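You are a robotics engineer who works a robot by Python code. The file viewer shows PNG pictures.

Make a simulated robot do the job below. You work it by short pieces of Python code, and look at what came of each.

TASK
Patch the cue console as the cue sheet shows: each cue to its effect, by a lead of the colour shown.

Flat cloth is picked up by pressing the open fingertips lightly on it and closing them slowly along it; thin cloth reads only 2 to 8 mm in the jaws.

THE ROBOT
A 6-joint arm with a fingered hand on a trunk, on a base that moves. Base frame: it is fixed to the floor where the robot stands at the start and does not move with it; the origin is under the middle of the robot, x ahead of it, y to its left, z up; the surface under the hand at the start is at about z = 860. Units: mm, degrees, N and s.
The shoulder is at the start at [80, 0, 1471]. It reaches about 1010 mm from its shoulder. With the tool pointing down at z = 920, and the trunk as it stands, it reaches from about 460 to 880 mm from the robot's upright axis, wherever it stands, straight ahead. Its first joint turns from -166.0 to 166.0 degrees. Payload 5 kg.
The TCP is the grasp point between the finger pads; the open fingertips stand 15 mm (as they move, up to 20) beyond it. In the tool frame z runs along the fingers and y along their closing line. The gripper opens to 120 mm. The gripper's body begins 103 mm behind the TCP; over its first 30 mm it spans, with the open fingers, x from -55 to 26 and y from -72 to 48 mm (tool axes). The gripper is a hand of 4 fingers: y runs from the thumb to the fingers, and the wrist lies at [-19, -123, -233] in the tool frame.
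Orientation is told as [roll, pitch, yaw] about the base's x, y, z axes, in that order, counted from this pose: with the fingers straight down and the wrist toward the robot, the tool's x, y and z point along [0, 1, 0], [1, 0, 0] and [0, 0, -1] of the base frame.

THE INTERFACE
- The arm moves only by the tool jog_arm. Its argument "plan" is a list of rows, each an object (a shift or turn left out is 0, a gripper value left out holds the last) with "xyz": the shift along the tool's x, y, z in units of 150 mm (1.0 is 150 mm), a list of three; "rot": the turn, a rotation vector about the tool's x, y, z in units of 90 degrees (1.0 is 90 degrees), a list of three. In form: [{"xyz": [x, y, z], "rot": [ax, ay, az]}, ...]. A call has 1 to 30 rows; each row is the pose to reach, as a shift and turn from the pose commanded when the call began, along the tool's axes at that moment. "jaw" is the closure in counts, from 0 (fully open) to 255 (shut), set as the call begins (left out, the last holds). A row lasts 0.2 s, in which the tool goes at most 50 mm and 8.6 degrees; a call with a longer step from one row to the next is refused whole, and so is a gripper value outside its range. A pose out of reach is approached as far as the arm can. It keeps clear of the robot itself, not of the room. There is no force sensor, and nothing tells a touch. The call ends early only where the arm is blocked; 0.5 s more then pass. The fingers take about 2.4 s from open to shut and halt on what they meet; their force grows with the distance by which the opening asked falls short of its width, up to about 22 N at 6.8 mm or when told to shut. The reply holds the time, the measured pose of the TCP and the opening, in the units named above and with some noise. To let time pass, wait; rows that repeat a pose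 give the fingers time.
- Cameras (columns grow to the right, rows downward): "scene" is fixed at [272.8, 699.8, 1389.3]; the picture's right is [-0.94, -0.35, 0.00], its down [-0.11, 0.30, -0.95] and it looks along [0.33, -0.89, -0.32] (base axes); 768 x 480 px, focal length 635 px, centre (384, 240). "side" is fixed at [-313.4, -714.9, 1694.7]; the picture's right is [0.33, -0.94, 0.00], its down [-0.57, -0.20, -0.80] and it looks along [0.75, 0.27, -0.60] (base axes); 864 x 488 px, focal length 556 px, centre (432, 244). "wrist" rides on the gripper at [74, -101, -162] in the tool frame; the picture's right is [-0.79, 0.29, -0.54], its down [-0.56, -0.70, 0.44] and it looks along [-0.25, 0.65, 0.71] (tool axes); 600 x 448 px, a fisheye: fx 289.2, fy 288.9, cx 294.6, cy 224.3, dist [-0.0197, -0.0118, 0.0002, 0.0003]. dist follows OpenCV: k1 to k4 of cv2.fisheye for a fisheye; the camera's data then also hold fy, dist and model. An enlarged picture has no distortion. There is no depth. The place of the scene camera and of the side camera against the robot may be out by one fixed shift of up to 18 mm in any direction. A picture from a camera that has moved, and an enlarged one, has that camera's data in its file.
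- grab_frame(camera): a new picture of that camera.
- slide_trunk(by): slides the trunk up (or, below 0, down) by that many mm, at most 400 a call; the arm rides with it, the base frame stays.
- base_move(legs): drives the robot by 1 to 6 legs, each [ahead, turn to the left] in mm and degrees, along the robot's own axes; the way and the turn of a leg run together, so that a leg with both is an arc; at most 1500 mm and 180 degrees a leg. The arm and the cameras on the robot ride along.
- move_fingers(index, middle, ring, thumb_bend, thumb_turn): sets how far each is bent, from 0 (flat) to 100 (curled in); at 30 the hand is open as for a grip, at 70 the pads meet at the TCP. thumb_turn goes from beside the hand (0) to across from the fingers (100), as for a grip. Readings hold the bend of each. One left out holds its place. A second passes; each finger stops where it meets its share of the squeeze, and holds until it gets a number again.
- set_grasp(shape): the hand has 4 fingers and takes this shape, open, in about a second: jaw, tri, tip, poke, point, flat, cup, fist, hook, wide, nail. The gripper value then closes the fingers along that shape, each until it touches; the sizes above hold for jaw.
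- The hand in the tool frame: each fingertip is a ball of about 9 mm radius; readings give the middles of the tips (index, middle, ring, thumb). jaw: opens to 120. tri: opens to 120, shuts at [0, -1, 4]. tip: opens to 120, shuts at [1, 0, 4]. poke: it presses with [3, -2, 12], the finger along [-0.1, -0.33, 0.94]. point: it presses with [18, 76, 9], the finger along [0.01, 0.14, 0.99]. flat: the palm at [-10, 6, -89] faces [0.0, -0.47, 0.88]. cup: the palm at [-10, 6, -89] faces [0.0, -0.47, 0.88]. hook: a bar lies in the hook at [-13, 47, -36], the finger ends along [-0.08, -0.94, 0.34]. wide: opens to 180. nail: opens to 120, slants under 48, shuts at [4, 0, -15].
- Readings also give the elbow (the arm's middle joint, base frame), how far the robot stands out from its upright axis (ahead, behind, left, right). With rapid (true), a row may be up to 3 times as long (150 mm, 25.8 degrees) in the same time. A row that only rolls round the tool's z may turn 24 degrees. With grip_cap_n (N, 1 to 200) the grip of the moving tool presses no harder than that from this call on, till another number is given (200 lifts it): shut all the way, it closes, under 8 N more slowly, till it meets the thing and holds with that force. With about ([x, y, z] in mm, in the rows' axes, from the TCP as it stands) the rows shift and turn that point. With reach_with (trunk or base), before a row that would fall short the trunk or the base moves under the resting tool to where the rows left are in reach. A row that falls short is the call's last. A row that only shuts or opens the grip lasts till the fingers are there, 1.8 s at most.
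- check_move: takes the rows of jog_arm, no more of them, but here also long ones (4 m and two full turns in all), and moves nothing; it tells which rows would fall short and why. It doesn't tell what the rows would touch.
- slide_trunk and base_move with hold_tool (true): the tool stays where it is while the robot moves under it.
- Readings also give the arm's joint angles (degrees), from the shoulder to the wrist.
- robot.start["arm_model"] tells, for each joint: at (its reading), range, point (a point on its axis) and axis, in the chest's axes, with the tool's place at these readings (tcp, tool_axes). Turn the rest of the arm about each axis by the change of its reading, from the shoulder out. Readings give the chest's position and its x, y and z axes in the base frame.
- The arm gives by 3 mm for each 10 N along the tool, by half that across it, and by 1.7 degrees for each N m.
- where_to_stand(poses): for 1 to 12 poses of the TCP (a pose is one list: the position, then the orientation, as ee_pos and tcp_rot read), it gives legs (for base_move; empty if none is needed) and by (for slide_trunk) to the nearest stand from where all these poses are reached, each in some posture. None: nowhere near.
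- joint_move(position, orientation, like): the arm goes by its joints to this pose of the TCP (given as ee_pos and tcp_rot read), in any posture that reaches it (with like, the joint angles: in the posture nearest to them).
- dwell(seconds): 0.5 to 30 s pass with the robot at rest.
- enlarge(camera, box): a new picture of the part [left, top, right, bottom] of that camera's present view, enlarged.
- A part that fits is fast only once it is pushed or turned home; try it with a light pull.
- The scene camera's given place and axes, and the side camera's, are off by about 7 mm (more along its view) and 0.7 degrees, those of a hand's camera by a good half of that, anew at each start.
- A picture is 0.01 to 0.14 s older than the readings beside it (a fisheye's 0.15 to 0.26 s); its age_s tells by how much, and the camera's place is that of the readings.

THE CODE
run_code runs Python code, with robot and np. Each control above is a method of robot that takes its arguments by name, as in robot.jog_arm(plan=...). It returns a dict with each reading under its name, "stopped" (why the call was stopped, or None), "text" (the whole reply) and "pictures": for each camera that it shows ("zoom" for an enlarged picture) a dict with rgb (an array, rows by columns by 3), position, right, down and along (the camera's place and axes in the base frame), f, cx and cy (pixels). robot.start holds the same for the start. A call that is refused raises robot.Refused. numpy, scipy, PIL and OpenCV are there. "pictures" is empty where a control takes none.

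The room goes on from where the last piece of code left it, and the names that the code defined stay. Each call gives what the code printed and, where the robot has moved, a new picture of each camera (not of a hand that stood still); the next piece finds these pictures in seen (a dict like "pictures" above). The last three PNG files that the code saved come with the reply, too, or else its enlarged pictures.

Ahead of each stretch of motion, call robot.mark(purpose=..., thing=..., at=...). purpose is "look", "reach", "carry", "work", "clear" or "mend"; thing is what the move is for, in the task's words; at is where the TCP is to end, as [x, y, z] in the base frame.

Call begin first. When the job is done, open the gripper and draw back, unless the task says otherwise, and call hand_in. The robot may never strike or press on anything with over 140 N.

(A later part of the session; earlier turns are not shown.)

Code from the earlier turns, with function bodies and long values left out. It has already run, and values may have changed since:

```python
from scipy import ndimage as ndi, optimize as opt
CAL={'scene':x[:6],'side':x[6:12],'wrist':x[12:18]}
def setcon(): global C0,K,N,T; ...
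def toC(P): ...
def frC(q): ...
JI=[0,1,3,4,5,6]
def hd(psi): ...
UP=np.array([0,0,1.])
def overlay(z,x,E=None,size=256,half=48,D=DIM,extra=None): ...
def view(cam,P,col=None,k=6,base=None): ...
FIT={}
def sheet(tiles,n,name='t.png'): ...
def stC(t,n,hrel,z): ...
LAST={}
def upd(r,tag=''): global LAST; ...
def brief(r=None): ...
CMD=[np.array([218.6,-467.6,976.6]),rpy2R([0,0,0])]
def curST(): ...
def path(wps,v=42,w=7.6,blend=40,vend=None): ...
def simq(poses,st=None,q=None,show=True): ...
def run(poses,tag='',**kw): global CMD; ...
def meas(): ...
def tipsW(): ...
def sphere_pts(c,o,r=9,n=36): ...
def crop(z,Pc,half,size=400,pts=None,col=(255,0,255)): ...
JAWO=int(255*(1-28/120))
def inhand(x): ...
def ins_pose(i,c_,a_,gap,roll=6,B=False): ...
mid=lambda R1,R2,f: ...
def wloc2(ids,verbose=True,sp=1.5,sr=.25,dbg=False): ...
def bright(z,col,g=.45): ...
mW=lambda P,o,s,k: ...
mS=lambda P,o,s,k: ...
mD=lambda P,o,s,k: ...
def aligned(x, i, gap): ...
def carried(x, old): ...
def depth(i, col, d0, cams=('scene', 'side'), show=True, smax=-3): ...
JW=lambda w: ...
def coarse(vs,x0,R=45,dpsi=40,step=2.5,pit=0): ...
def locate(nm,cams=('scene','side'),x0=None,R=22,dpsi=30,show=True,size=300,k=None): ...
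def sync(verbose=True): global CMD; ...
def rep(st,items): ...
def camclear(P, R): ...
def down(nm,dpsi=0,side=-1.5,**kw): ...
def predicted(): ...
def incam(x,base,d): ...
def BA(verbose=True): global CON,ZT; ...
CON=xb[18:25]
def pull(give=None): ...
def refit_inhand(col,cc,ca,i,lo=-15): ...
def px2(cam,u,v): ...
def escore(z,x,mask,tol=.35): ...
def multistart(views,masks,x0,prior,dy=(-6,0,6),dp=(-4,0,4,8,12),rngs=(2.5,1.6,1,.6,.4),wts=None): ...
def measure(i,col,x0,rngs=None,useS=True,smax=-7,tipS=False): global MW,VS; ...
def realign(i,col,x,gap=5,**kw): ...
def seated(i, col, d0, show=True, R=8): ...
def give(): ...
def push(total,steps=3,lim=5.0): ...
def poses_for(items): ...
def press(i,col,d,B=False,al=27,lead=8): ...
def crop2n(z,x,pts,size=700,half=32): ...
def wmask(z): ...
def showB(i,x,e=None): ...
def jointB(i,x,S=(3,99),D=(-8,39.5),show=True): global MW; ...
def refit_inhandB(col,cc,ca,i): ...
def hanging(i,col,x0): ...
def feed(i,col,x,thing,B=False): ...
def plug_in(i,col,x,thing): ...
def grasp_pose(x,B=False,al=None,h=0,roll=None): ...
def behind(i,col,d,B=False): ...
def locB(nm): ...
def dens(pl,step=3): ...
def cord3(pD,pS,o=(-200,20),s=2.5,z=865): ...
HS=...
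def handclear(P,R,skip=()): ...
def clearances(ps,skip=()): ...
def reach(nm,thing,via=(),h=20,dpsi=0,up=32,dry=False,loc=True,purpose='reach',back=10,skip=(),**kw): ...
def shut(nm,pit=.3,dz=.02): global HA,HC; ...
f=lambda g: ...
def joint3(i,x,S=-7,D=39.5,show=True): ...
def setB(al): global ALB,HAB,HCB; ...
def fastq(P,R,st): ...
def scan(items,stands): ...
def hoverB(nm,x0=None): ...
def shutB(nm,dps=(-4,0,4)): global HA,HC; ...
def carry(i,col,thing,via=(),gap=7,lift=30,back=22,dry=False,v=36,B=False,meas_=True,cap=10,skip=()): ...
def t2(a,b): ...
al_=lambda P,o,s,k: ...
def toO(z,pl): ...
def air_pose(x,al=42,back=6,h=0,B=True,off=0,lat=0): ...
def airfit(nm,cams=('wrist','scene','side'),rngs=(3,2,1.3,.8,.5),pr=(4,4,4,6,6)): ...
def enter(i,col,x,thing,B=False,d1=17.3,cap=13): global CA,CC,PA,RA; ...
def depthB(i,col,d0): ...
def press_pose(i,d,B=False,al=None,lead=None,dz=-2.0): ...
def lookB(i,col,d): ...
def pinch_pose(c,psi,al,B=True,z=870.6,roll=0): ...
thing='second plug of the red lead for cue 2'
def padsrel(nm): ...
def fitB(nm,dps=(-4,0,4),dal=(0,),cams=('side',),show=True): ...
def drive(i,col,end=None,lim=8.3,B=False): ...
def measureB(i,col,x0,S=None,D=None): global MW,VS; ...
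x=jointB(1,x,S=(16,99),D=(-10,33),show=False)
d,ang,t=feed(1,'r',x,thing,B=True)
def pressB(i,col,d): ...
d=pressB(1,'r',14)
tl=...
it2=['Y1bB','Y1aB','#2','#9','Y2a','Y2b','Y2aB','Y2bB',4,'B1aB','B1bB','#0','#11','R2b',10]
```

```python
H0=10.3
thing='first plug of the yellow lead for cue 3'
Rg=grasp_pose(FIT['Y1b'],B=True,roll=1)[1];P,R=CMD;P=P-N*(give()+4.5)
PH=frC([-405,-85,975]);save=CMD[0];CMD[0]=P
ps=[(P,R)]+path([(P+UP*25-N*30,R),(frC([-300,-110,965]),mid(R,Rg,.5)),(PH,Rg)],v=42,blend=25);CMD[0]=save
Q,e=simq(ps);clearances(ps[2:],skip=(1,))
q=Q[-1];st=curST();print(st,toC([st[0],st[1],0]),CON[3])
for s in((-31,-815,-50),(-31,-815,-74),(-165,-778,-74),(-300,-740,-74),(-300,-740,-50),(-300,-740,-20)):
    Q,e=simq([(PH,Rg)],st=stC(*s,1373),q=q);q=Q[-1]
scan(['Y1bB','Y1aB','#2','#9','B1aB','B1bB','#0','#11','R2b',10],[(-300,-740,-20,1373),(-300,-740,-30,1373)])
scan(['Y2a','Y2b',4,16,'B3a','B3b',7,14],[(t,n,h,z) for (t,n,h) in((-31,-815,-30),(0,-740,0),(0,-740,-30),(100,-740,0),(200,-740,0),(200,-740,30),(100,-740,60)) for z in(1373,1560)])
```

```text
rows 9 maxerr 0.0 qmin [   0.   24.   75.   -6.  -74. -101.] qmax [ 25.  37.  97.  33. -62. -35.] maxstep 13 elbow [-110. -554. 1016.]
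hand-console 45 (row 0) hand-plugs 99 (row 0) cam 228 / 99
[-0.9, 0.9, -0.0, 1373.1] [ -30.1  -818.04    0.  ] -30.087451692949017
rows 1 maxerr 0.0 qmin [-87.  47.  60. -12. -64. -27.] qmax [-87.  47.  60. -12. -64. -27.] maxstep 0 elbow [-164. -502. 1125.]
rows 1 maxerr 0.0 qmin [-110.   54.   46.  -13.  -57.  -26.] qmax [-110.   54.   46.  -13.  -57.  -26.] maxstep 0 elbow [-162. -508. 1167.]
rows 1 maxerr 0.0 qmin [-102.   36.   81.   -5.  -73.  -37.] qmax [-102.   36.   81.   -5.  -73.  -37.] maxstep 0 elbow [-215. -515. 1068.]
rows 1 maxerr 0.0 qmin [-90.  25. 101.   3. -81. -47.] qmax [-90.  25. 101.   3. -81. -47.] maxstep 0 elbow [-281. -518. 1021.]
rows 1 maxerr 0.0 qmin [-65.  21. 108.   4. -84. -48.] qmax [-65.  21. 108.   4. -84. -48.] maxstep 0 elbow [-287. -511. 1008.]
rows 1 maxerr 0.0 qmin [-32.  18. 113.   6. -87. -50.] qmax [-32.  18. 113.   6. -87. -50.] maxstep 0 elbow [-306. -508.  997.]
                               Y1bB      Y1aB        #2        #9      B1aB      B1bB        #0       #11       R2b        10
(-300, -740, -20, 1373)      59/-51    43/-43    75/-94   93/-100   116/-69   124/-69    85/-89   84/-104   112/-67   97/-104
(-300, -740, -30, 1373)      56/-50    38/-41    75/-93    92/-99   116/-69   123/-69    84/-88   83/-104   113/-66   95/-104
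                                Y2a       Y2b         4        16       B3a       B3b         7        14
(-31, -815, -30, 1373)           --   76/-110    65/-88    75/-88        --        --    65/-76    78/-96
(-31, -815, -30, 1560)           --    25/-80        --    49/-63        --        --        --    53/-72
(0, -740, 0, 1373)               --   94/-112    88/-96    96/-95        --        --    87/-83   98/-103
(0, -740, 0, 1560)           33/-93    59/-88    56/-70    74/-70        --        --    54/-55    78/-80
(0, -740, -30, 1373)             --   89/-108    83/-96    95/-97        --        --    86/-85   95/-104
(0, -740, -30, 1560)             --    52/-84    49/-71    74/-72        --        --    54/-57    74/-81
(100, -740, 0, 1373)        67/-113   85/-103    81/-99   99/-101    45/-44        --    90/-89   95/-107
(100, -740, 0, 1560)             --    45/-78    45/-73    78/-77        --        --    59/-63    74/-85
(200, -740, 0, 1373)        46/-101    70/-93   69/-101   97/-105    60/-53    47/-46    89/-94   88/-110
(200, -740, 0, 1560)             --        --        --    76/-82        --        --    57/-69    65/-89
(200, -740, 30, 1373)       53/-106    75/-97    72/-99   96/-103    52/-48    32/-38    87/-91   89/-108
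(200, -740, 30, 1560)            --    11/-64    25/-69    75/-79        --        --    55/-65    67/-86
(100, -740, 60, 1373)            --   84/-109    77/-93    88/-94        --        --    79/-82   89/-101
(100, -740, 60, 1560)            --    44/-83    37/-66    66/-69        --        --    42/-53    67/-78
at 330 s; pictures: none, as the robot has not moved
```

```python
def integ(st,legs,n=6):
    x,y,h=st[:3];out=[]
    for a,th in legs:
        for k in range(n):
            hm=np.radians(h+th/n/2);s=a/n*(np.sinc(th/n/360));x+=s*np.cos(hm);y+=s*np.sin(hm);h+=th/n;out.append([x,y,h,st[3]])
    return out
def plan_base(tgt,a=60,sgn=1):
    st=curST();g=stC(*tgt,st[3])
    f=lambda p:[[sgn*a,p[0]],[p[1],0],[sgn*a,g[2]-st[2]-p[0]]]
    best=min((opt.least_squares(lambda p:np.array(integ(st,f(p))[-1][:2])-g[:2],[t0,sgn*150]) for t0 in(-60,-20,20,60)),key=lambda r:r.cost+1e-3*abs(r.x[0]))
    legs=[[round(float(u),1),round(float(v),1)] for u,v in f(best.x)];tr=integ(st,legs)
    print('legs',legs,'max n',max(toC([s[0],s[1],0])[1] for s in tr).round(),'headings',round(min(s[2]-CON[3] for s in tr)),round(max(s[2]-CON[3] for s in tr)));return legs,tr
legs,tr=plan_base((-245,-738,20))
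q=simq(ps,show=False)[0][-1];Qs=[]
for s in tr: Q,e=simq([(PH,Rg)],st=s,q=q,show=False);q=Q[-1];Qs.append(np.r_[q[JI],e])
print(np.array(Qs).min(0).round(),np.array(Qs).max(0).round())
scan(['Y1bB','Y1aB','#2','#9','B1aB','B1bB','#0','#11','R2b',10],[(-245,-738,20,1373)])
scan(['Y2a','Y2b',4,16,'R2b',10,'B3a','B3b',7,14],[(t,n,h,z) for (t,n,h) in((60,-740,0),(120,-740,0),(170,-740,0)) for z in(1320,1373,1450)])
```

```text
legs [[60.0, 53.7], [122.4, 0.0], [60.0, -63.8]] max n -738.0 headings 20 84
[  8.  17.  83.  -5. -87. -54.   0.] [ 75.  35. 114.   9. -74. -37.   0.]
                               Y1bB      Y1aB        #2        #9      B1aB      B1bB        #0       #11       R2b        10
(-245, -738, 20, 1373)       60/-52    44/-44    76/-95   93/-100   117/-69   124/-69    85/-89   84/-105   113/-67   97/-104
                                Y2a       Y2b         4        16       R2b        10       B3a       B3b         7        14
(60, -740, 0, 1320)              --   96/-112   90/-104  101/-105   125/-90        --    48/-50        --    94/-93  100/-111
(60, -740, 0, 1373)              --   89/-106    84/-98    98/-99   119/-82   64/-110    35/-39        --    89/-87   97/-106
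(60, -740, 0, 1450)         59/-107    77/-97    74/-89    91/-89   107/-71   55/-102        --        --    79/-76    90/-97
(120, -740, 0, 1320)             --   89/-106   85/-106  102/-108   121/-94   54/-112    59/-55    42/-47    95/-97   97/-113
(120, -740, 0, 1373)        64/-111   82/-101   79/-100   99/-102   115/-87   49/-107    49/-46    25/-34    90/-90   94/-108
(120, -740, 0, 1450)        47/-101    70/-92    68/-90    92/-92   103/-77    37/-97    21/-26        --    80/-80   87/-100
(170, -740, 0, 1320)        63/-112   82/-102   79/-107  101/-110   117/-97   37/-107    65/-59    52/-53    95/-99   94/-115
(170, -740, 0, 1373)        54/-105    75/-96   73/-101   98/-104   110/-91   28/-100    57/-51    41/-43    90/-93   90/-110
(170, -740, 0, 1450)         32/-93    62/-87    62/-91    92/-95    99/-81        --    38/-35        --    80/-83   84/-101
at 330 s; pictures: none, as the robot has not moved
```

```python
pull();P,R=CMD
ps=[(P,R)]+path([(P+UP*25-N*30,R),(frC([-300,-110,965]),mid(R,Rg,.5)),(PH,Rg)],v=42,blend=25)
robot.mark(purpose='reach',thing=thing,at=FIT['Y1b'][:3].round().tolist())
run(ps,'reach',jaw=JAWO)
print(depth(1,'r',29,show=False)[0])
r=upd(robot.base_move(legs=legs,hold_tool=True),'base');print(r['text']);sync();brief()
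st=curST();print(toC([st[0],st[1],0]),st[2]-CON[3])
```

```text
t=331.7 stop=None C=[-228.9  -27.4  893.7] w=1.3 q=[24.8, 28.9, 0.0, 75.4, 33.4, -62.4, -100.6] chest=[0.6, -1.2, 1373.7] err(C)=[ 0.1  2.1 -0.6] rot=[-0.14  0.    0.15]
   tips [[6.1, 8.7, -15.6], [-11.6, -3.6, -63.8], [-33.5, -7.2, -73.4], [3.7, -13.9, -15.7]] bend [75.0, 98.0, 100.0, 48.0, 100.0]
t=334.6 stop=None C=[-405.9  -85.   974.8] w=28.4 q=[0.3, 36.8, 0.0, 80.6, -6.5, -73.2, -35.0] chest=[0.8, -1.0, 1373.7] err(C)=[-0.9  0.  -0.2] rot=[0.26 0.3  0.07]
   tips [[4.7, 24.2, -15.2], [-12.6, -3.7, -55.7], [-33.3, -7.7, -64.2], [2.3, -24.3, -16.3]] bend [71.0, 93.0, 95.0, 48.0, 100.0]
scene depth 30.0 tilt [-0.32 -0.25] n 20 44
side depth 29.9 tilt [ 0.53 -0.24] n 20 44
{'scene': np.float64(30.006039458943842), 'side': np.float64(29.913266524482854)}
clock: 354.5
ee_pos: [820.3, -45.2, 975.6]
tcp_rot: [-28.9, 1.1, 23.8]
gripper_width: 28.4
shape: nail
bend: [71.0, 93.0, 95.0, 48.0, 100.0]
fingertips: [[4.7, 24.2, -15.2], [-12.6, -3.7, -55.7], [-33.3, -7.7, -64.2], [2.3, -24.3, -16.3]]
joint angles: [7.8, 17.3, 0.0, 114.1, 6.2, -87.0, -50.0]
elbow: [408.7, 82.9, 995.3]
trunk travel left (down, up): [-652.0, 188.0]
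robot x, y, heading: [179.1, 146.1, -10.3]
stands out: [719.0, 296.0, 338.0, 338.0]
chest position: [177.3, 147.3, 1373.0]
chest axes: [[0.9835, -0.181, 0.0001], [0.181, 0.9835, -0.0001], [-0.0001, 0.0001, 1.0]]
sync n 56 res 0.54 dP [2.54 0.18 0.76] dR [0.36 0.07 0.36] vs meas [-0.56 -0.44  0.16]
t=354.5 stop=None C=[-401.9  -84.4  975.6] w=28.4 q=[7.8, 17.3, 0.0, 114.1, 6.2, -87.0, -50.0] chest=[177.3, 147.3, 1373.0] err(C)=[ 0.6  0.4 -0.2] rot=[-0.04  0.04  0.02]
   tips [[4.7, 24.2, -15.2], [-12.6, -3.7, -55.7], [-33.3, -7.7, -64.2], [2.3, -24.3, -16.3]] bend [71.0, 93.0, 95.0, 48.0, 100.0]
[-246.11 -737.25    0.  ] 19.787451692949016
at 355 s; pictures: scene, wrist, side, 1341_zoom.png, 1342_zoom.png
```

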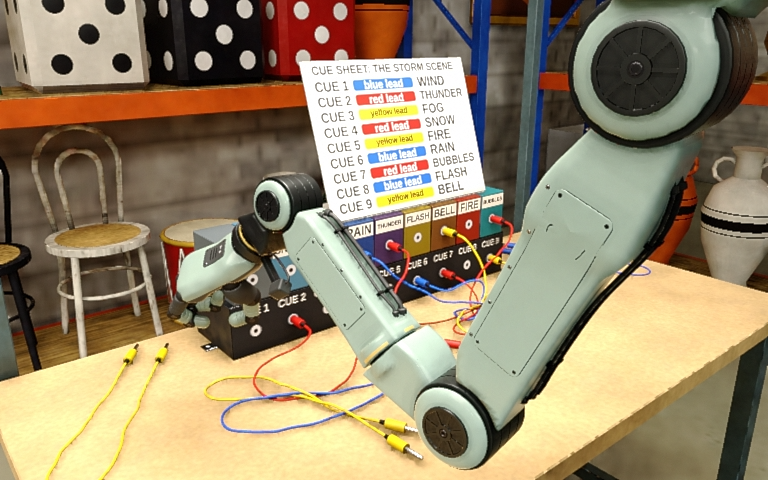

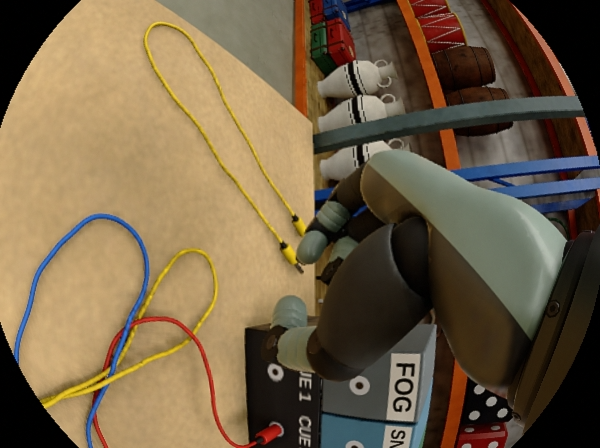

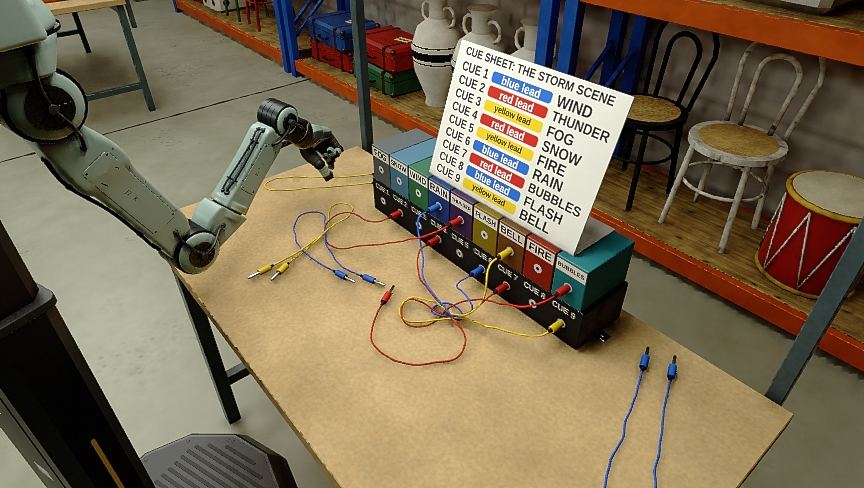

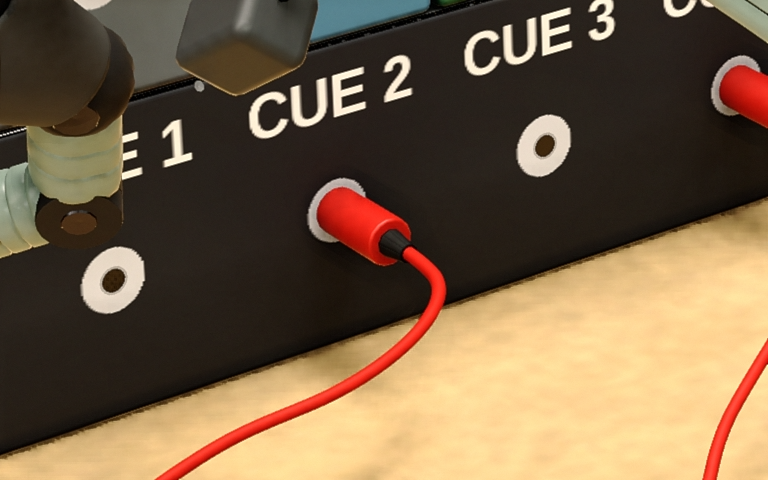

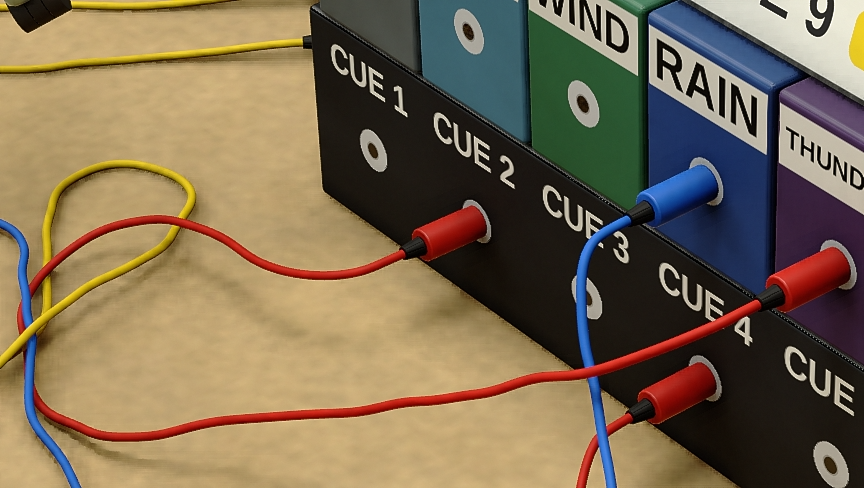

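```python
base,dW,obs=wloc2([0,9],sp=6,sr=.3)
if np.abs(dW[:3]-CAL['wrist'][:3]).max()<4:
    Pg,Rg=grasp_pose(FIT['Y1b'],B=True,roll=1,h=20)
    ps=path([(frC([-445,10,950]),Rg),(Pg+UP*20,Rg),(Pg,Rg)],v=42,blend=25);Q,e=simq(ps+[grasp_pose(FIT['Y1b'],B=True,roll=1)]);clearances(ps)
    assert e<2
    run(ps,'reach');upd(robot.dwell(seconds=0.5));xw=hoverB('Y1b')
else: print(dW,CAL['wrist'])
```

```text
wloc [0, 9] [ 1.6   0.05  1.48  0.01  0.02 -0.01] rms 0.02
rows 8 maxerr 0.0 qmin [  6.  19.  60.   5. -85. -55.] qmax [  8.  37. 111.   8. -53. -50.] maxstep 11 elbow [-309. -497. 1000.]
hand-console 54 (row 5) hand-plugs 99 (row 0) cam 118 / 99
t=356.4 stop=None C=[-442.9   88.8  879.7] w=28.6 q=[7.7, 36.9, 0.0, 63.9, 7.7, -56.7, -54.0] chest=[177.4, 147.0, 1373.0] err(C)=[-0.3 -0.3  1.1] rot=[0.13 0.4  0.03]
   tips [[4.7, 24.2, -15.2], [-12.6, -3.7, -55.7], [-33.3, -7.7, -64.2], [2.3, -24.3, -16.3]] bend [71.0, 93.0, 95.0, 48.0, 100.0]
wrist - fixed [ 2.8   0.21 -2.76] psi 35.6 score 23
at 357 s; pictures: scene, wrist, side, t.png
```

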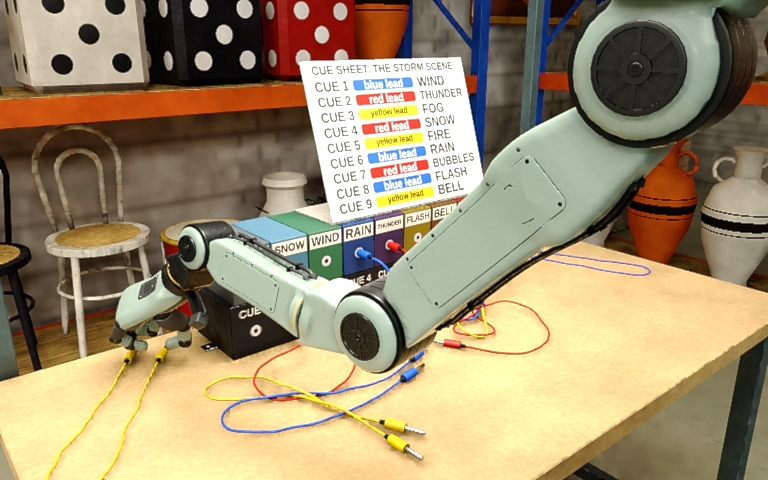

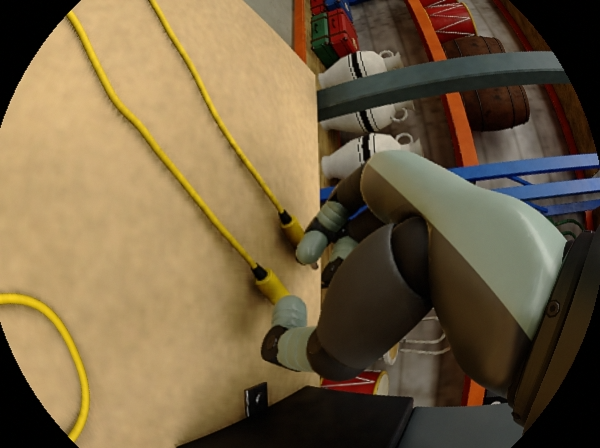

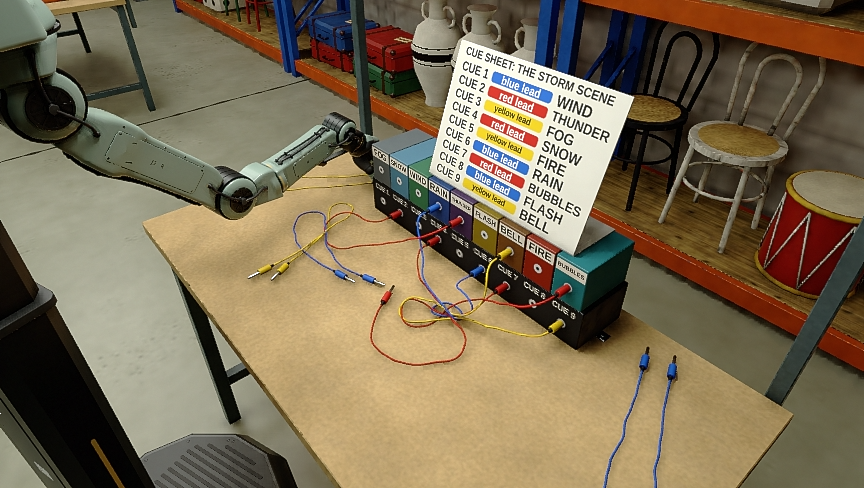

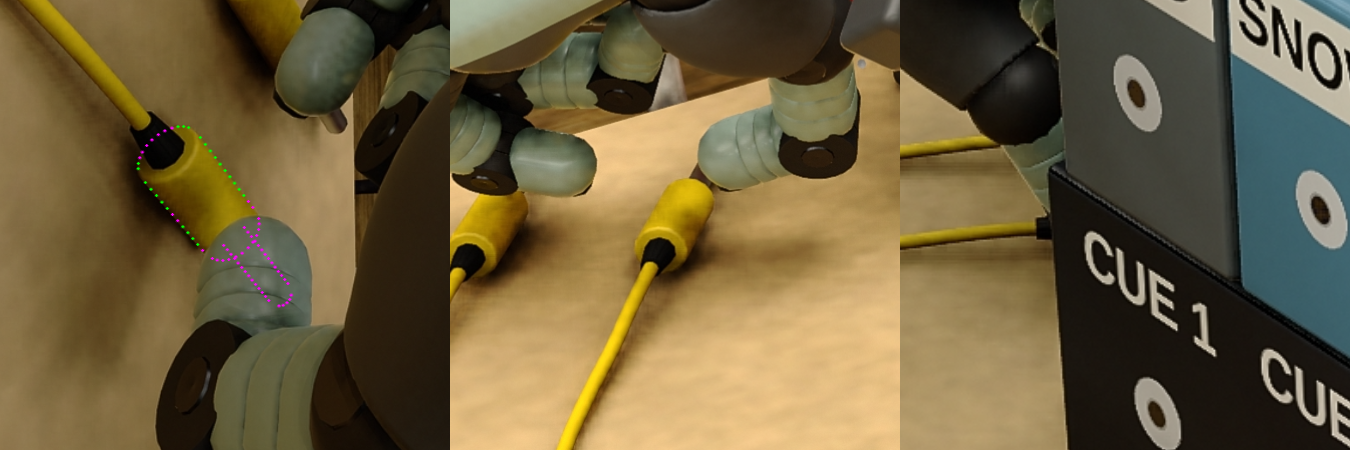

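```python
h=down('Y1b',B=True,roll=1,h=-1.0,side=0);upd(robot.dwell(seconds=0.5));brief()
pm=fitB('Y1b',cams=('scene',),dal=(-2,0,2))
```

```text
rows 4 maxerr 0.0 qmin [  8.  37.  60.   8. -55. -55.] qmax [  8.  37.  63.   8. -53. -54.] maxstep 1 elbow [-330. -393. 1070.]
t=357.9 stop=None C=[-441.2   90.4  864.1] w=28.6 q=[7.9, 36.7, 0.0, 60.9, 8.7, -52.9, -55.0] chest=[175.3, 145.7, 1373.1] err(C)=[-0.3  1.2  6.5] rot=[-0.7   0.1   0.39]
   tips [[3.9, 23.5, -15.1], [-12.6, -3.7, -55.7], [-33.3, -7.7, -64.2], [2.3, -24.3, -16.3]] bend [72.0, 93.0, 95.0, 48.0, 100.0]
pads along,lat,z [[-7.7, -24.3, 875.4], [-6.9, 23.5, 877.3]]
t=358.4 stop=None C=[-440.6   88.7  860.1] w=27.5 q=[8.0, 36.5, 0.0, 60.8, 8.9, -52.8, -55.1] chest=[177.0, 146.7, 1373.2] err(C)=[ 0.3 -0.4  2.5] rot=[-0.75  0.3   0.3 ]
   tips [[3.5, 23.2, -14.0], [-12.6, -3.7, -55.7], [-33.3, -7.7, -64.2], [2.3, -24.3, -16.3]] bend [71.0, 93.0, 95.0, 48.0, 100.0]
score 64 moved [-1.46 -0.07  0.05] psi 35.7
pads along,left,z [[-6.9, 21.4, 870.6], [-6.8, -26.1, 873.4]]
at 359 s; pictures: scene, wrist, side, t.png
```

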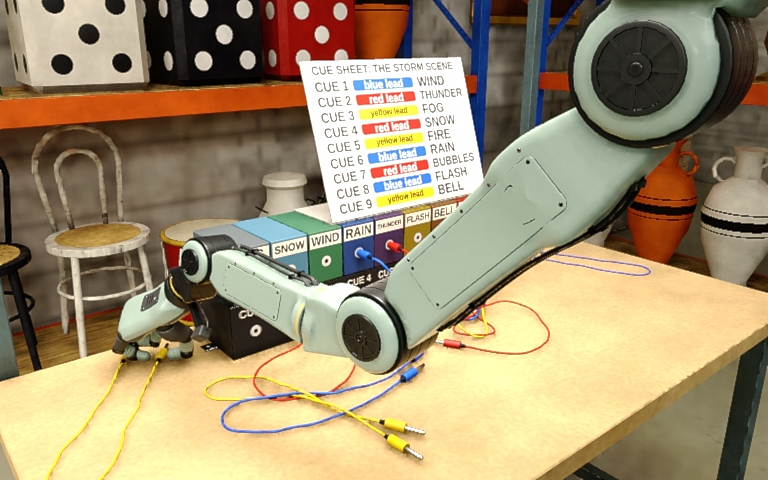

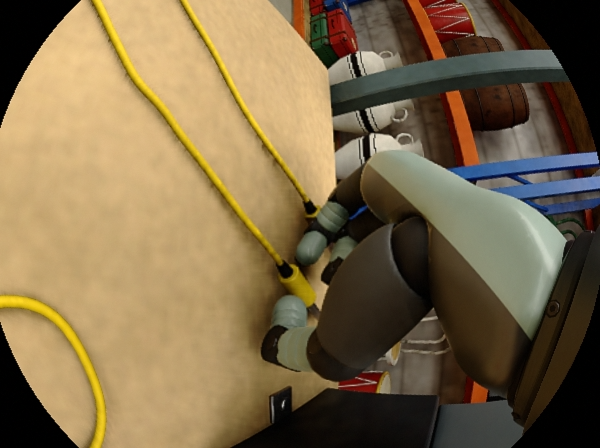

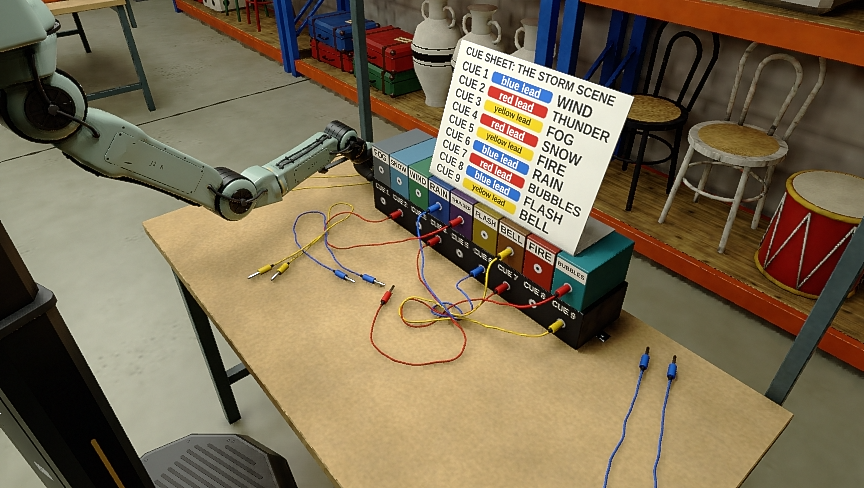

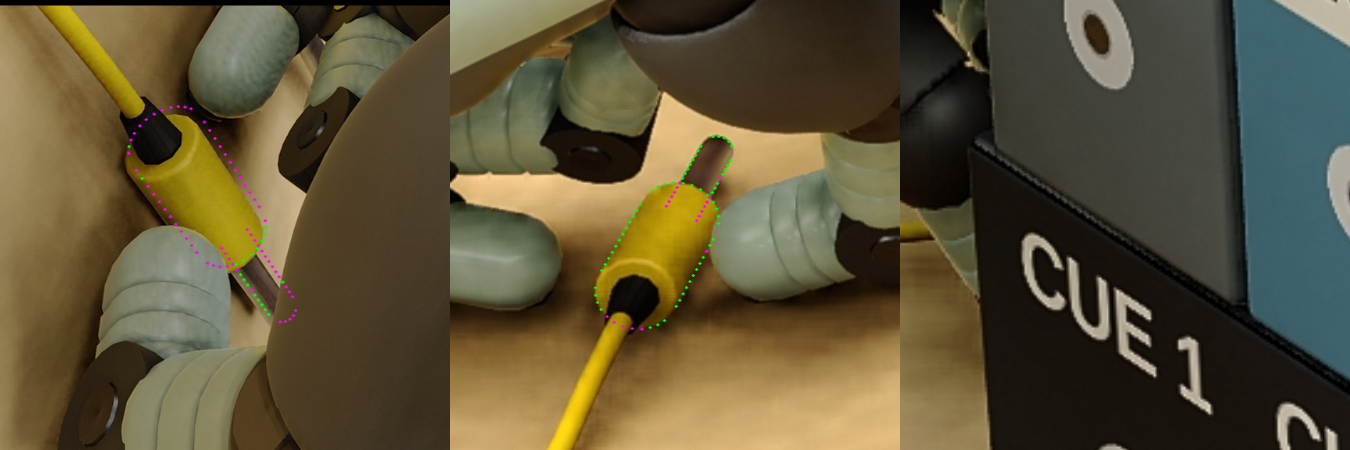

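```python
c=frC([-475,98,872]);zs=view('scene',c);b=robot.grab_frame(camera='wrist')['pictures']['wrist'];zw=view('wrist',c,k=4,base=b)
pts=np.vstack([sphere_pts(t,zs['position'],9.3) for t in tipsW()[[0,3]]])
ptw=np.vstack([sphere_pts(t,zw['position'],9.3) for t in tipsW()[[0,3]]])
sheet([crop(zs,frC([-462,88,872]),68,800,pts),crop(zw,c,60,800,ptw)],2)
```

```text
at 359 s; pictures: t.png
```

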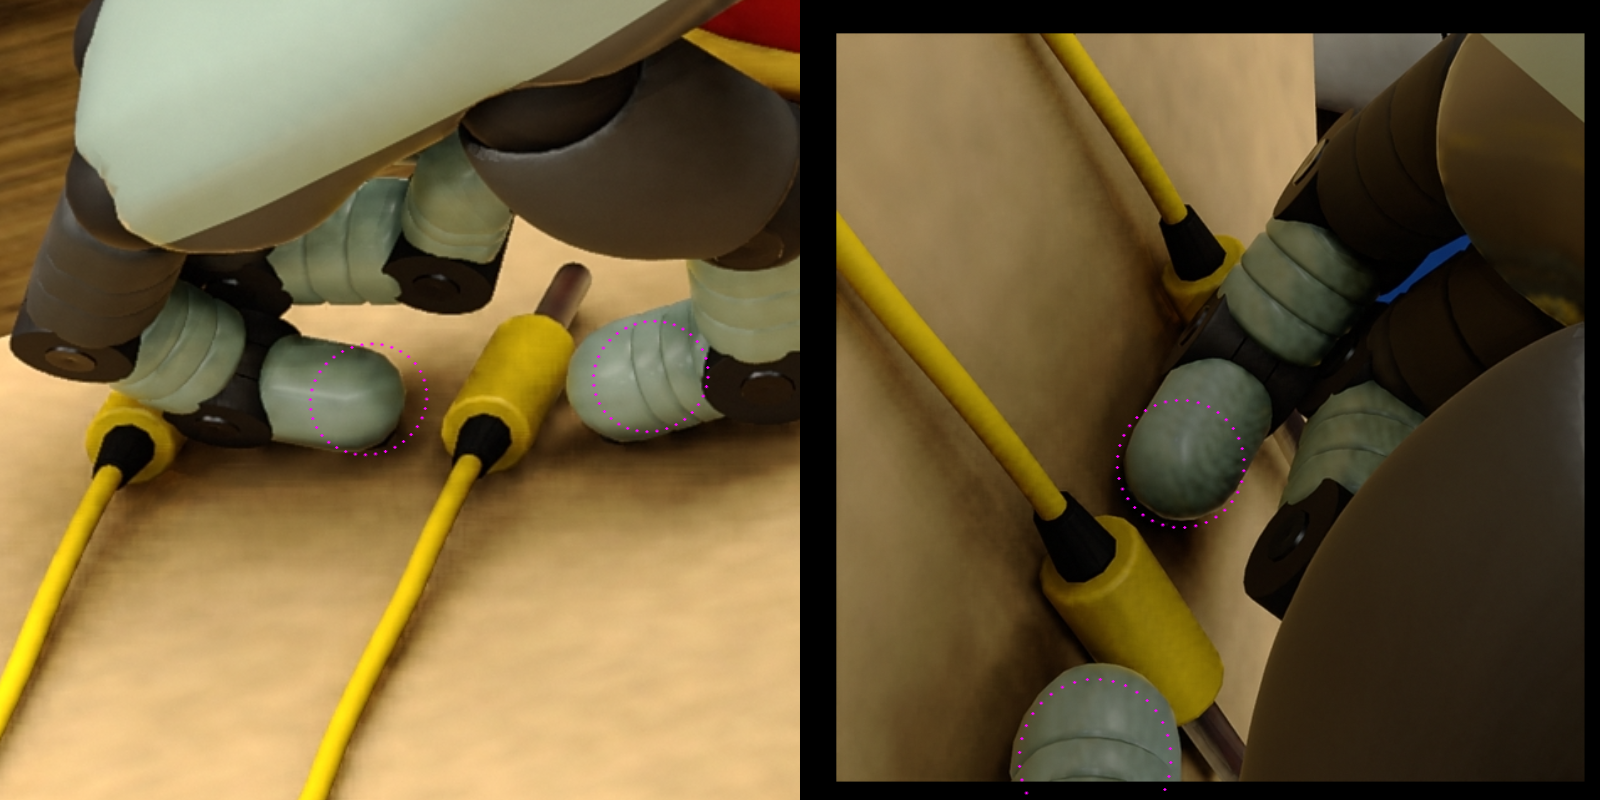

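```python
HS[1]=[5,46,-17,10];HS[2]=[6,65,-33,11]
run([tuple(CMD)],'close',jaw=255,grip_cap_n=6);upd(robot.dwell(seconds=0.5));brief()
pm=fitB('Y1b',cams=('scene',),dal=(-2,0,2));HC,HA=inhand(FIT['Y1b']);print(HC,HA)
```

```text
t=360.4 stop=None C=[-440.2   89.8  858.4] w=10.3 q=[7.9, 36.8, 0.0, 60.3, 8.4, -52.9, -54.9] chest=[177.3, 145.6, 1372.8] err(C)=[0.8 0.6 0.8] rot=[-0.12  0.2   0.19]
   tips [[4.9, 11.7, -14.6], [-10.9, -3.6, -60.9], [-32.2, -8.2, -71.2], [2.5, -17.3, -17.3]] bend [74.0, 96.0, 98.0, 48.0, 100.0]
t=360.9 stop=None C=[-440.2   89.8  858.4] w=10.2 q=[7.9, 36.8, 0.0, 60.3, 8.4, -52.9, -54.9] chest=[177.3, 145.6, 1372.8] err(C)=[0.8 0.6 0.8] rot=[-0.12  0.2   0.19]
   tips [[4.9, 11.7, -14.6], [-11.1, -4.6, -67.2], [-33.0, -7.5, -75.2], [2.5, -17.3, -17.3]] bend [74.0, 99.0, 100.0, 48.0, 100.0]
score 42 moved [-0.08  0.21 -0.21] psi 36.1
pads along,left,z [[-7.5, 10.1, 868.7], [-6.5, -18.8, 872.6]]
[-0.89  1.57 -9.74] [-0.87 -0.01  0.49]
at 361 s; pictures: scene, wrist, side, t.png
```

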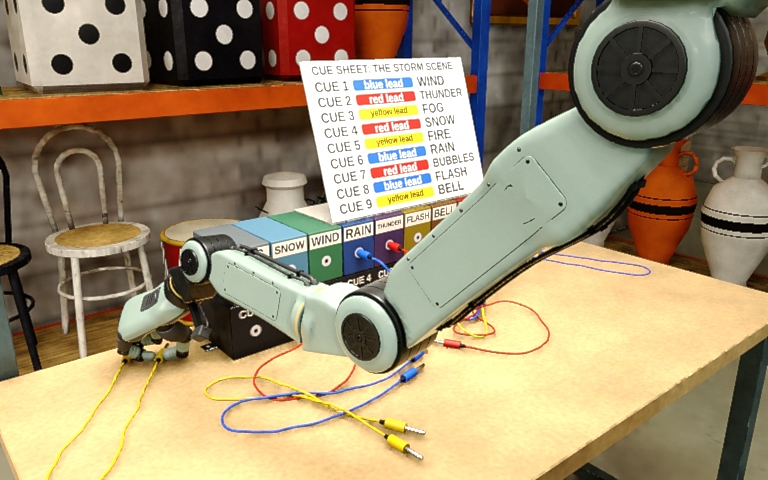

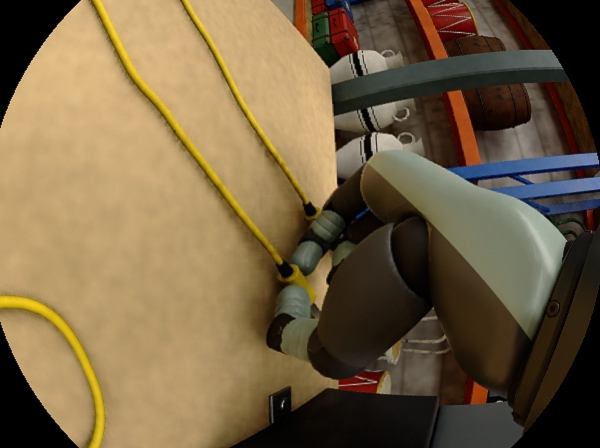

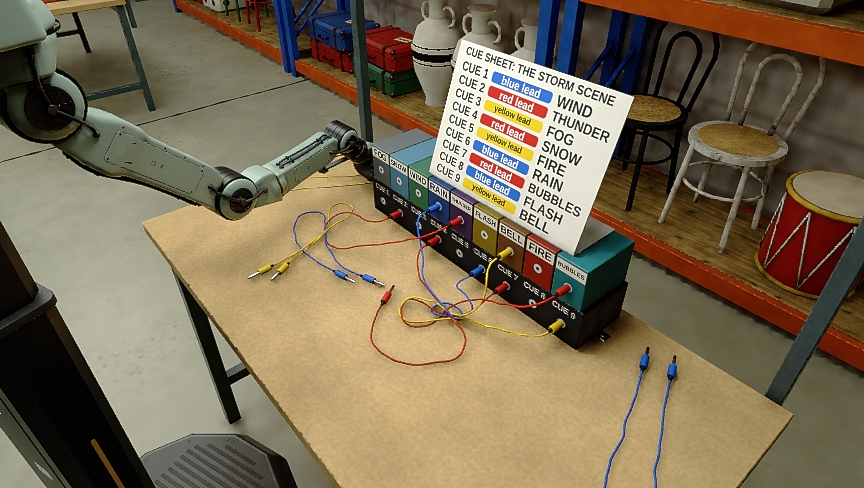

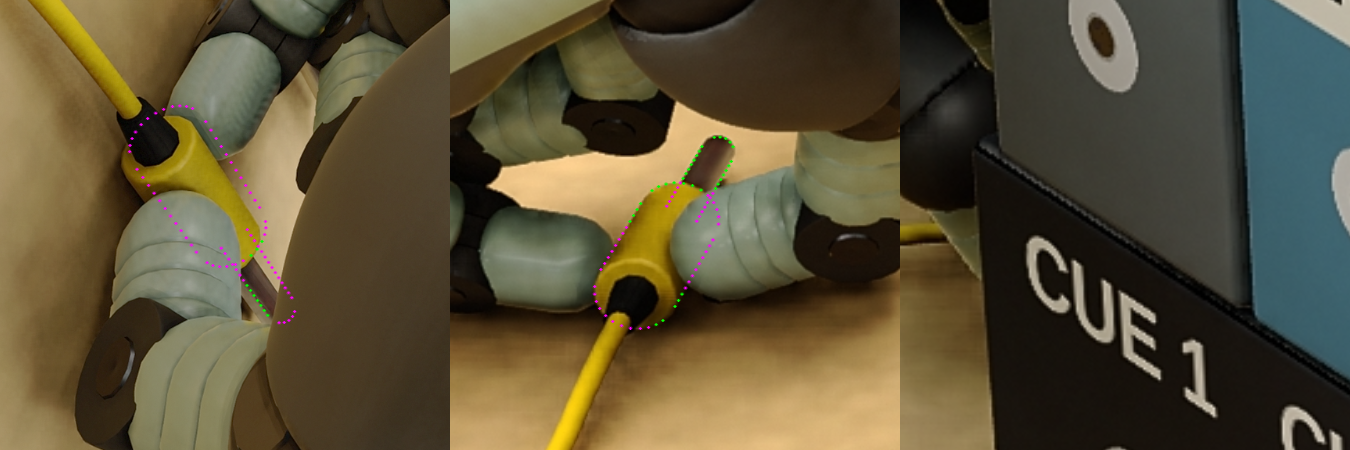

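```python
def wristonly(nm):
    global HC,HA
    b=robot.grab_frame(camera='wrist')['pictures']['wrist'];col=nm[0].lower();x0=FIT[nm].copy();P,R=meas()
    zw=bright(view('wrist',x0[:3]+8*hd(x0[3]),col,k=5,base=b),col,.7);m=wmask(zw)
    hc=R.T@(x0[:3]-P);hc[1]=-2;x0[:3]=P+R@hc
    out=multistart([zw],[m],x0,(2,2,1.5,4,2),dy=(-3,0,3),dp=(0,),rngs=(2.5,1.6,1,.6,.4));s,x,E=out[0]
    HC,HA=inhand(x);print('wrist only',HC,HA,round(s));return overlay(zw,x,E[0],450,36)
sheet([wristonly('Y1b')],1)
Pi,Ri=ins_pose(2,HC,HA,7,B=True);R=CMD[1]
via=[(frC([-425,-70,950]),mid(R,Ri,0)),(frC([-300,-118,962]),mid(R,Ri,.3)),(frC([-172,-98,935]),mid(R,Ri,.8))]
ps=carry(2,'y',thing,via=via,B=True,lift=35,back=16,dry=True)
for p in ps[::2]: print(toC(p[0]).round(),handclear(*p))
```

```text
wrist only [-0.7  -0.55 -8.82] [-0.88 -0.01  0.48] 31
rows 22 maxerr 0.0 qmin [   6.   13.   61.    5. -102. -121.] qmax [ 45.  37. 118.  48. -53. -50.] maxstep 12 elbow [-263. -531.  985.]
hand-console -1 (row 19) hand-plugs -5 (row 21) cam 117 / 99
[-441.   89.  862.] (np.float64(51.9), 99)
[-441.   89.  882.] (np.float64(51.8), 99)
[-436.   38.  911.] (np.float64(46.7), 99)
[-429.  -25.  934.] (np.float64(68.9), 99)
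[-402.  -79.  952.] (np.float64(79.0), 99)
[-339. -103.  958.] (np.float64(64.7), 99)
[-274. -114.  956.] (np.float64(76.0), 99)
[-208. -104.  943.] (np.float64(70.7), np.float64(68.9))
[-159.  -76.  912.] (np.float64(49.5), np.float64(38.4))
[-152.  -48.  897.] (np.float64(23.2), np.float64(16.7))
at 361 s; pictures: t.png
```

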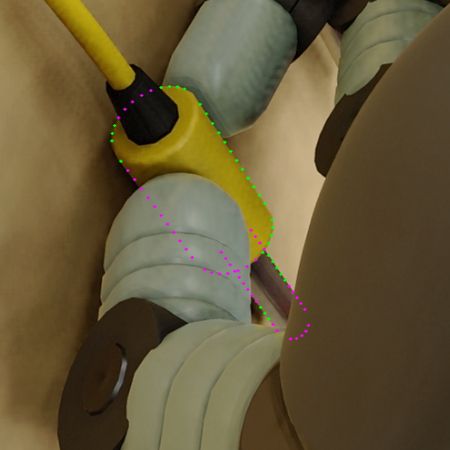

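```python
HC[1]=-1.3
x=carry(2,'y',thing,via=via,B=True,lift=35,back=16,cap=7,v=36)
```

```text
rows 22 maxerr 0.0 qmin [   6.   13.   61.    5. -102. -121.] qmax [ 45.  37. 118.  48. -53. -50.] maxstep 12 elbow [-263. -531.  985.]
hand-console -1 (row 19) hand-plugs -5 (row 21) cam 117 / 99
t=365.2 stop=None C=[-153.6  -48.6  898.1] w=7.9 q=[42.8, 29.3, 0.0, 81.9, 39.8, -98.5, -113.9] chest=[177.7, 145.4, 1372.8] err(C)=[-0.7 -0.2  1.1] rot=[0.03 0.23 0.06]
   tips [[4.9, 11.7, -14.6], [-10.8, -2.8, -69.0], [-33.0, -5.0, -77.5], [3.3, -17.1, -15.8]] bend [74.0, 100.0, 100.0, 48.0, 100.0]
wloc [3] [ 1.28 -0.57  0.44  0.08  0.09 -0.06] rms 0.04
w 33 tip-socket t,n,z [ 0.2  -7.59  1.09] yaw -0.4 pitch 1.2
w 33 tip-socket t,n,z [ 0.2  -7.52  1.08] yaw -0.3 pitch 1.3
w 33 tip-socket t,n,z [ 0.2  -7.69  1.1 ] yaw -0.5 pitch 1.1
at 366 s; pictures: scene, wrist, side, t.png
```

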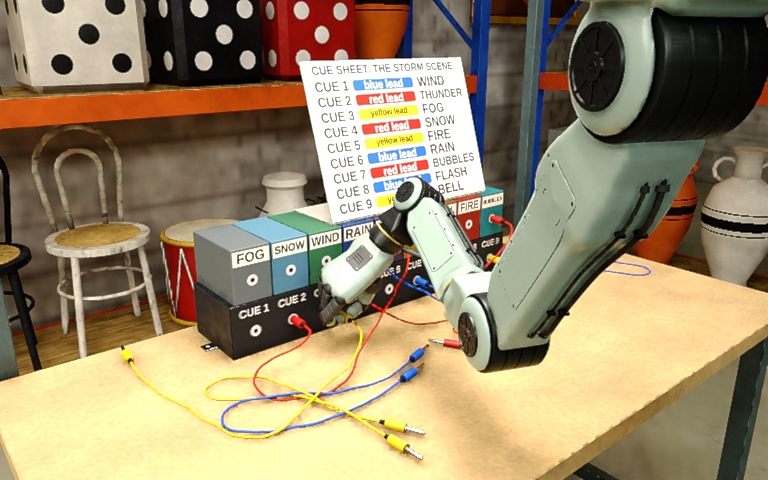

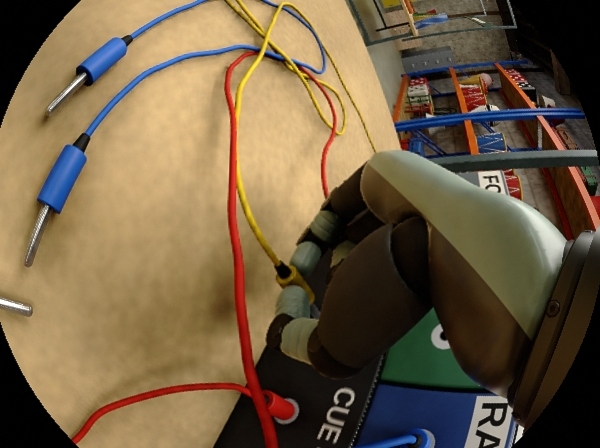

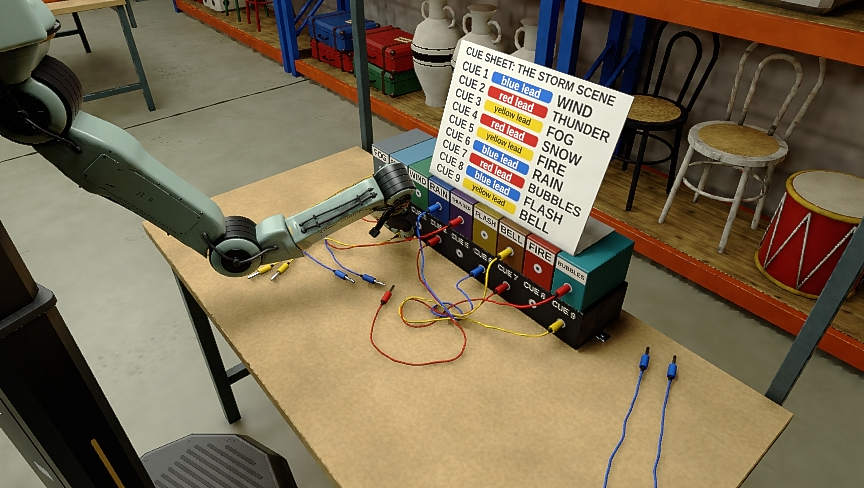

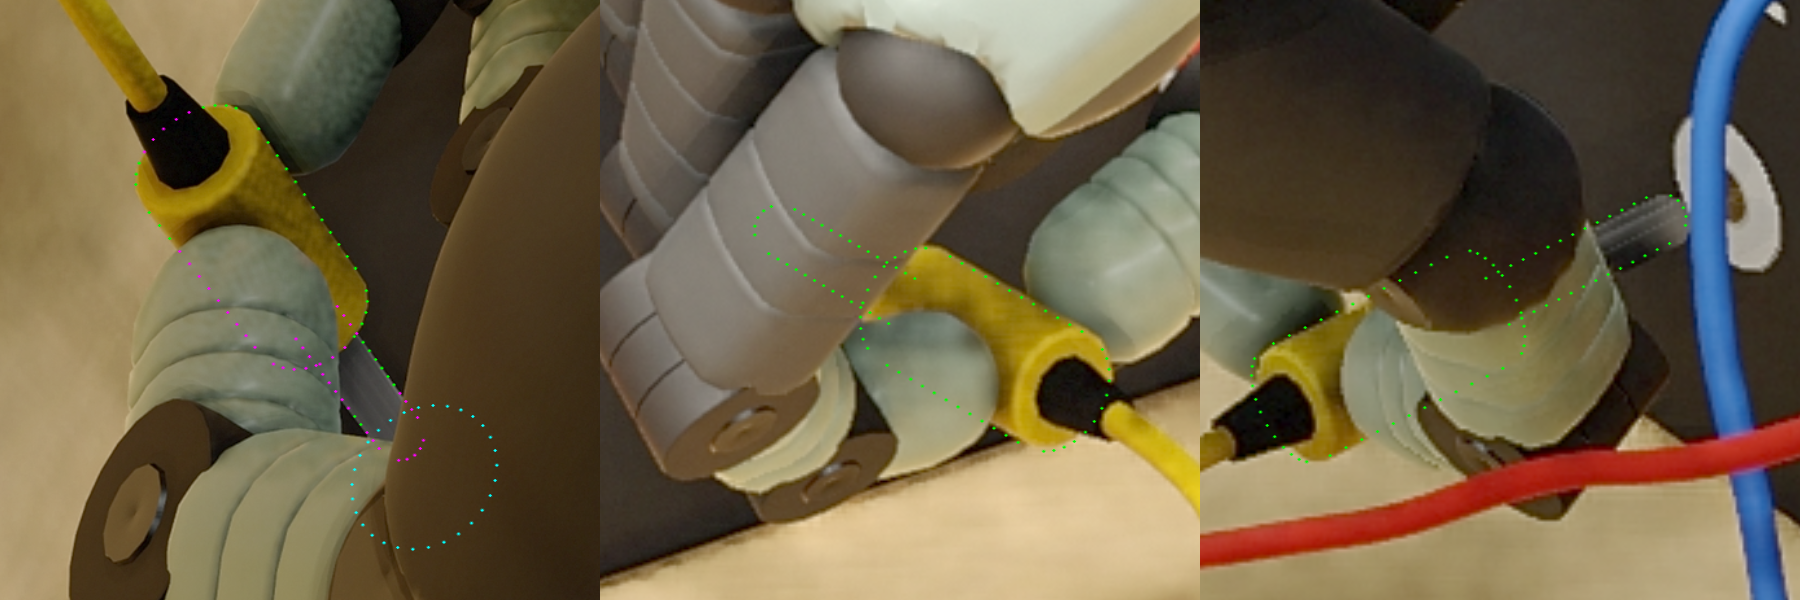

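```python
x=jointB(2,x,S=(16,99),D=(-8,33),show=False)
d,ang,t=feed(2,'y',x,thing,B=True)
d2,tl=depthB(2,'y',d);sheet([t]+tl,3)
```

```text
joint 70 tip-socket t,n,z [ 0.51 -7.68  1.06] yaw -0.3 pitch 0.8
joint 70 tip-socket t,n,z [ 0.53 -7.65  1.03] yaw -0.3 pitch 0.8
joint 69 tip-socket t,n,z [ 0.52 -7.61  1.04] yaw -0.3 pitch 0.8
[33, 23, 16]
t=367.6 stop=None C=[-153.5  -30.2  897.2] w=8.0 q=[41.9, 32.2, 0.0, 76.9, 39.1, -96.9, -114.3] chest=[177.4, 145.4, 1372.8] err(C)=[0.2 0.2 0.6] rot=[-0.12  0.25 -0.25]
   tips [[6.7, 11.6, -14.8], [-11.4, -4.3, -64.0], [-33.0, -7.2, -73.0], [3.3, -17.1, -15.8]] bend [74.0, 98.0, 99.0, 48.0, 100.0]
slip -1.6 ang 0.7 score 25
t=369.1 stop=None C=[-155.2  -25.9  897.1] w=8.3 q=[41.6, 33.0, 0.0, 75.4, 39.0, -96.3, -114.4] chest=[176.8, 145.8, 1372.8] err(C)=[-1.5 -2.4  0.5] rot=[-0.12  0.25 -0.25]
   tips [[5.7, 11.9, -14.6], [-10.9, -3.0, -69.1], [-33.4, -5.0, -78.3], [3.9, -16.5, -16.0]] bend [74.0, 100.0, 100.0, 48.0, 100.0]
slip -2.6 ang 1.2 score 23
depth about 12.3 give 2.4 ang 1.2
depth candidates [(np.float64(5.4), np.float64(14.8)), (np.float64(4.9), np.float64(15.3)), (np.float64(4.8), np.float64(14.3))]
at 369 s; pictures: scene, wrist, side, t.png
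```

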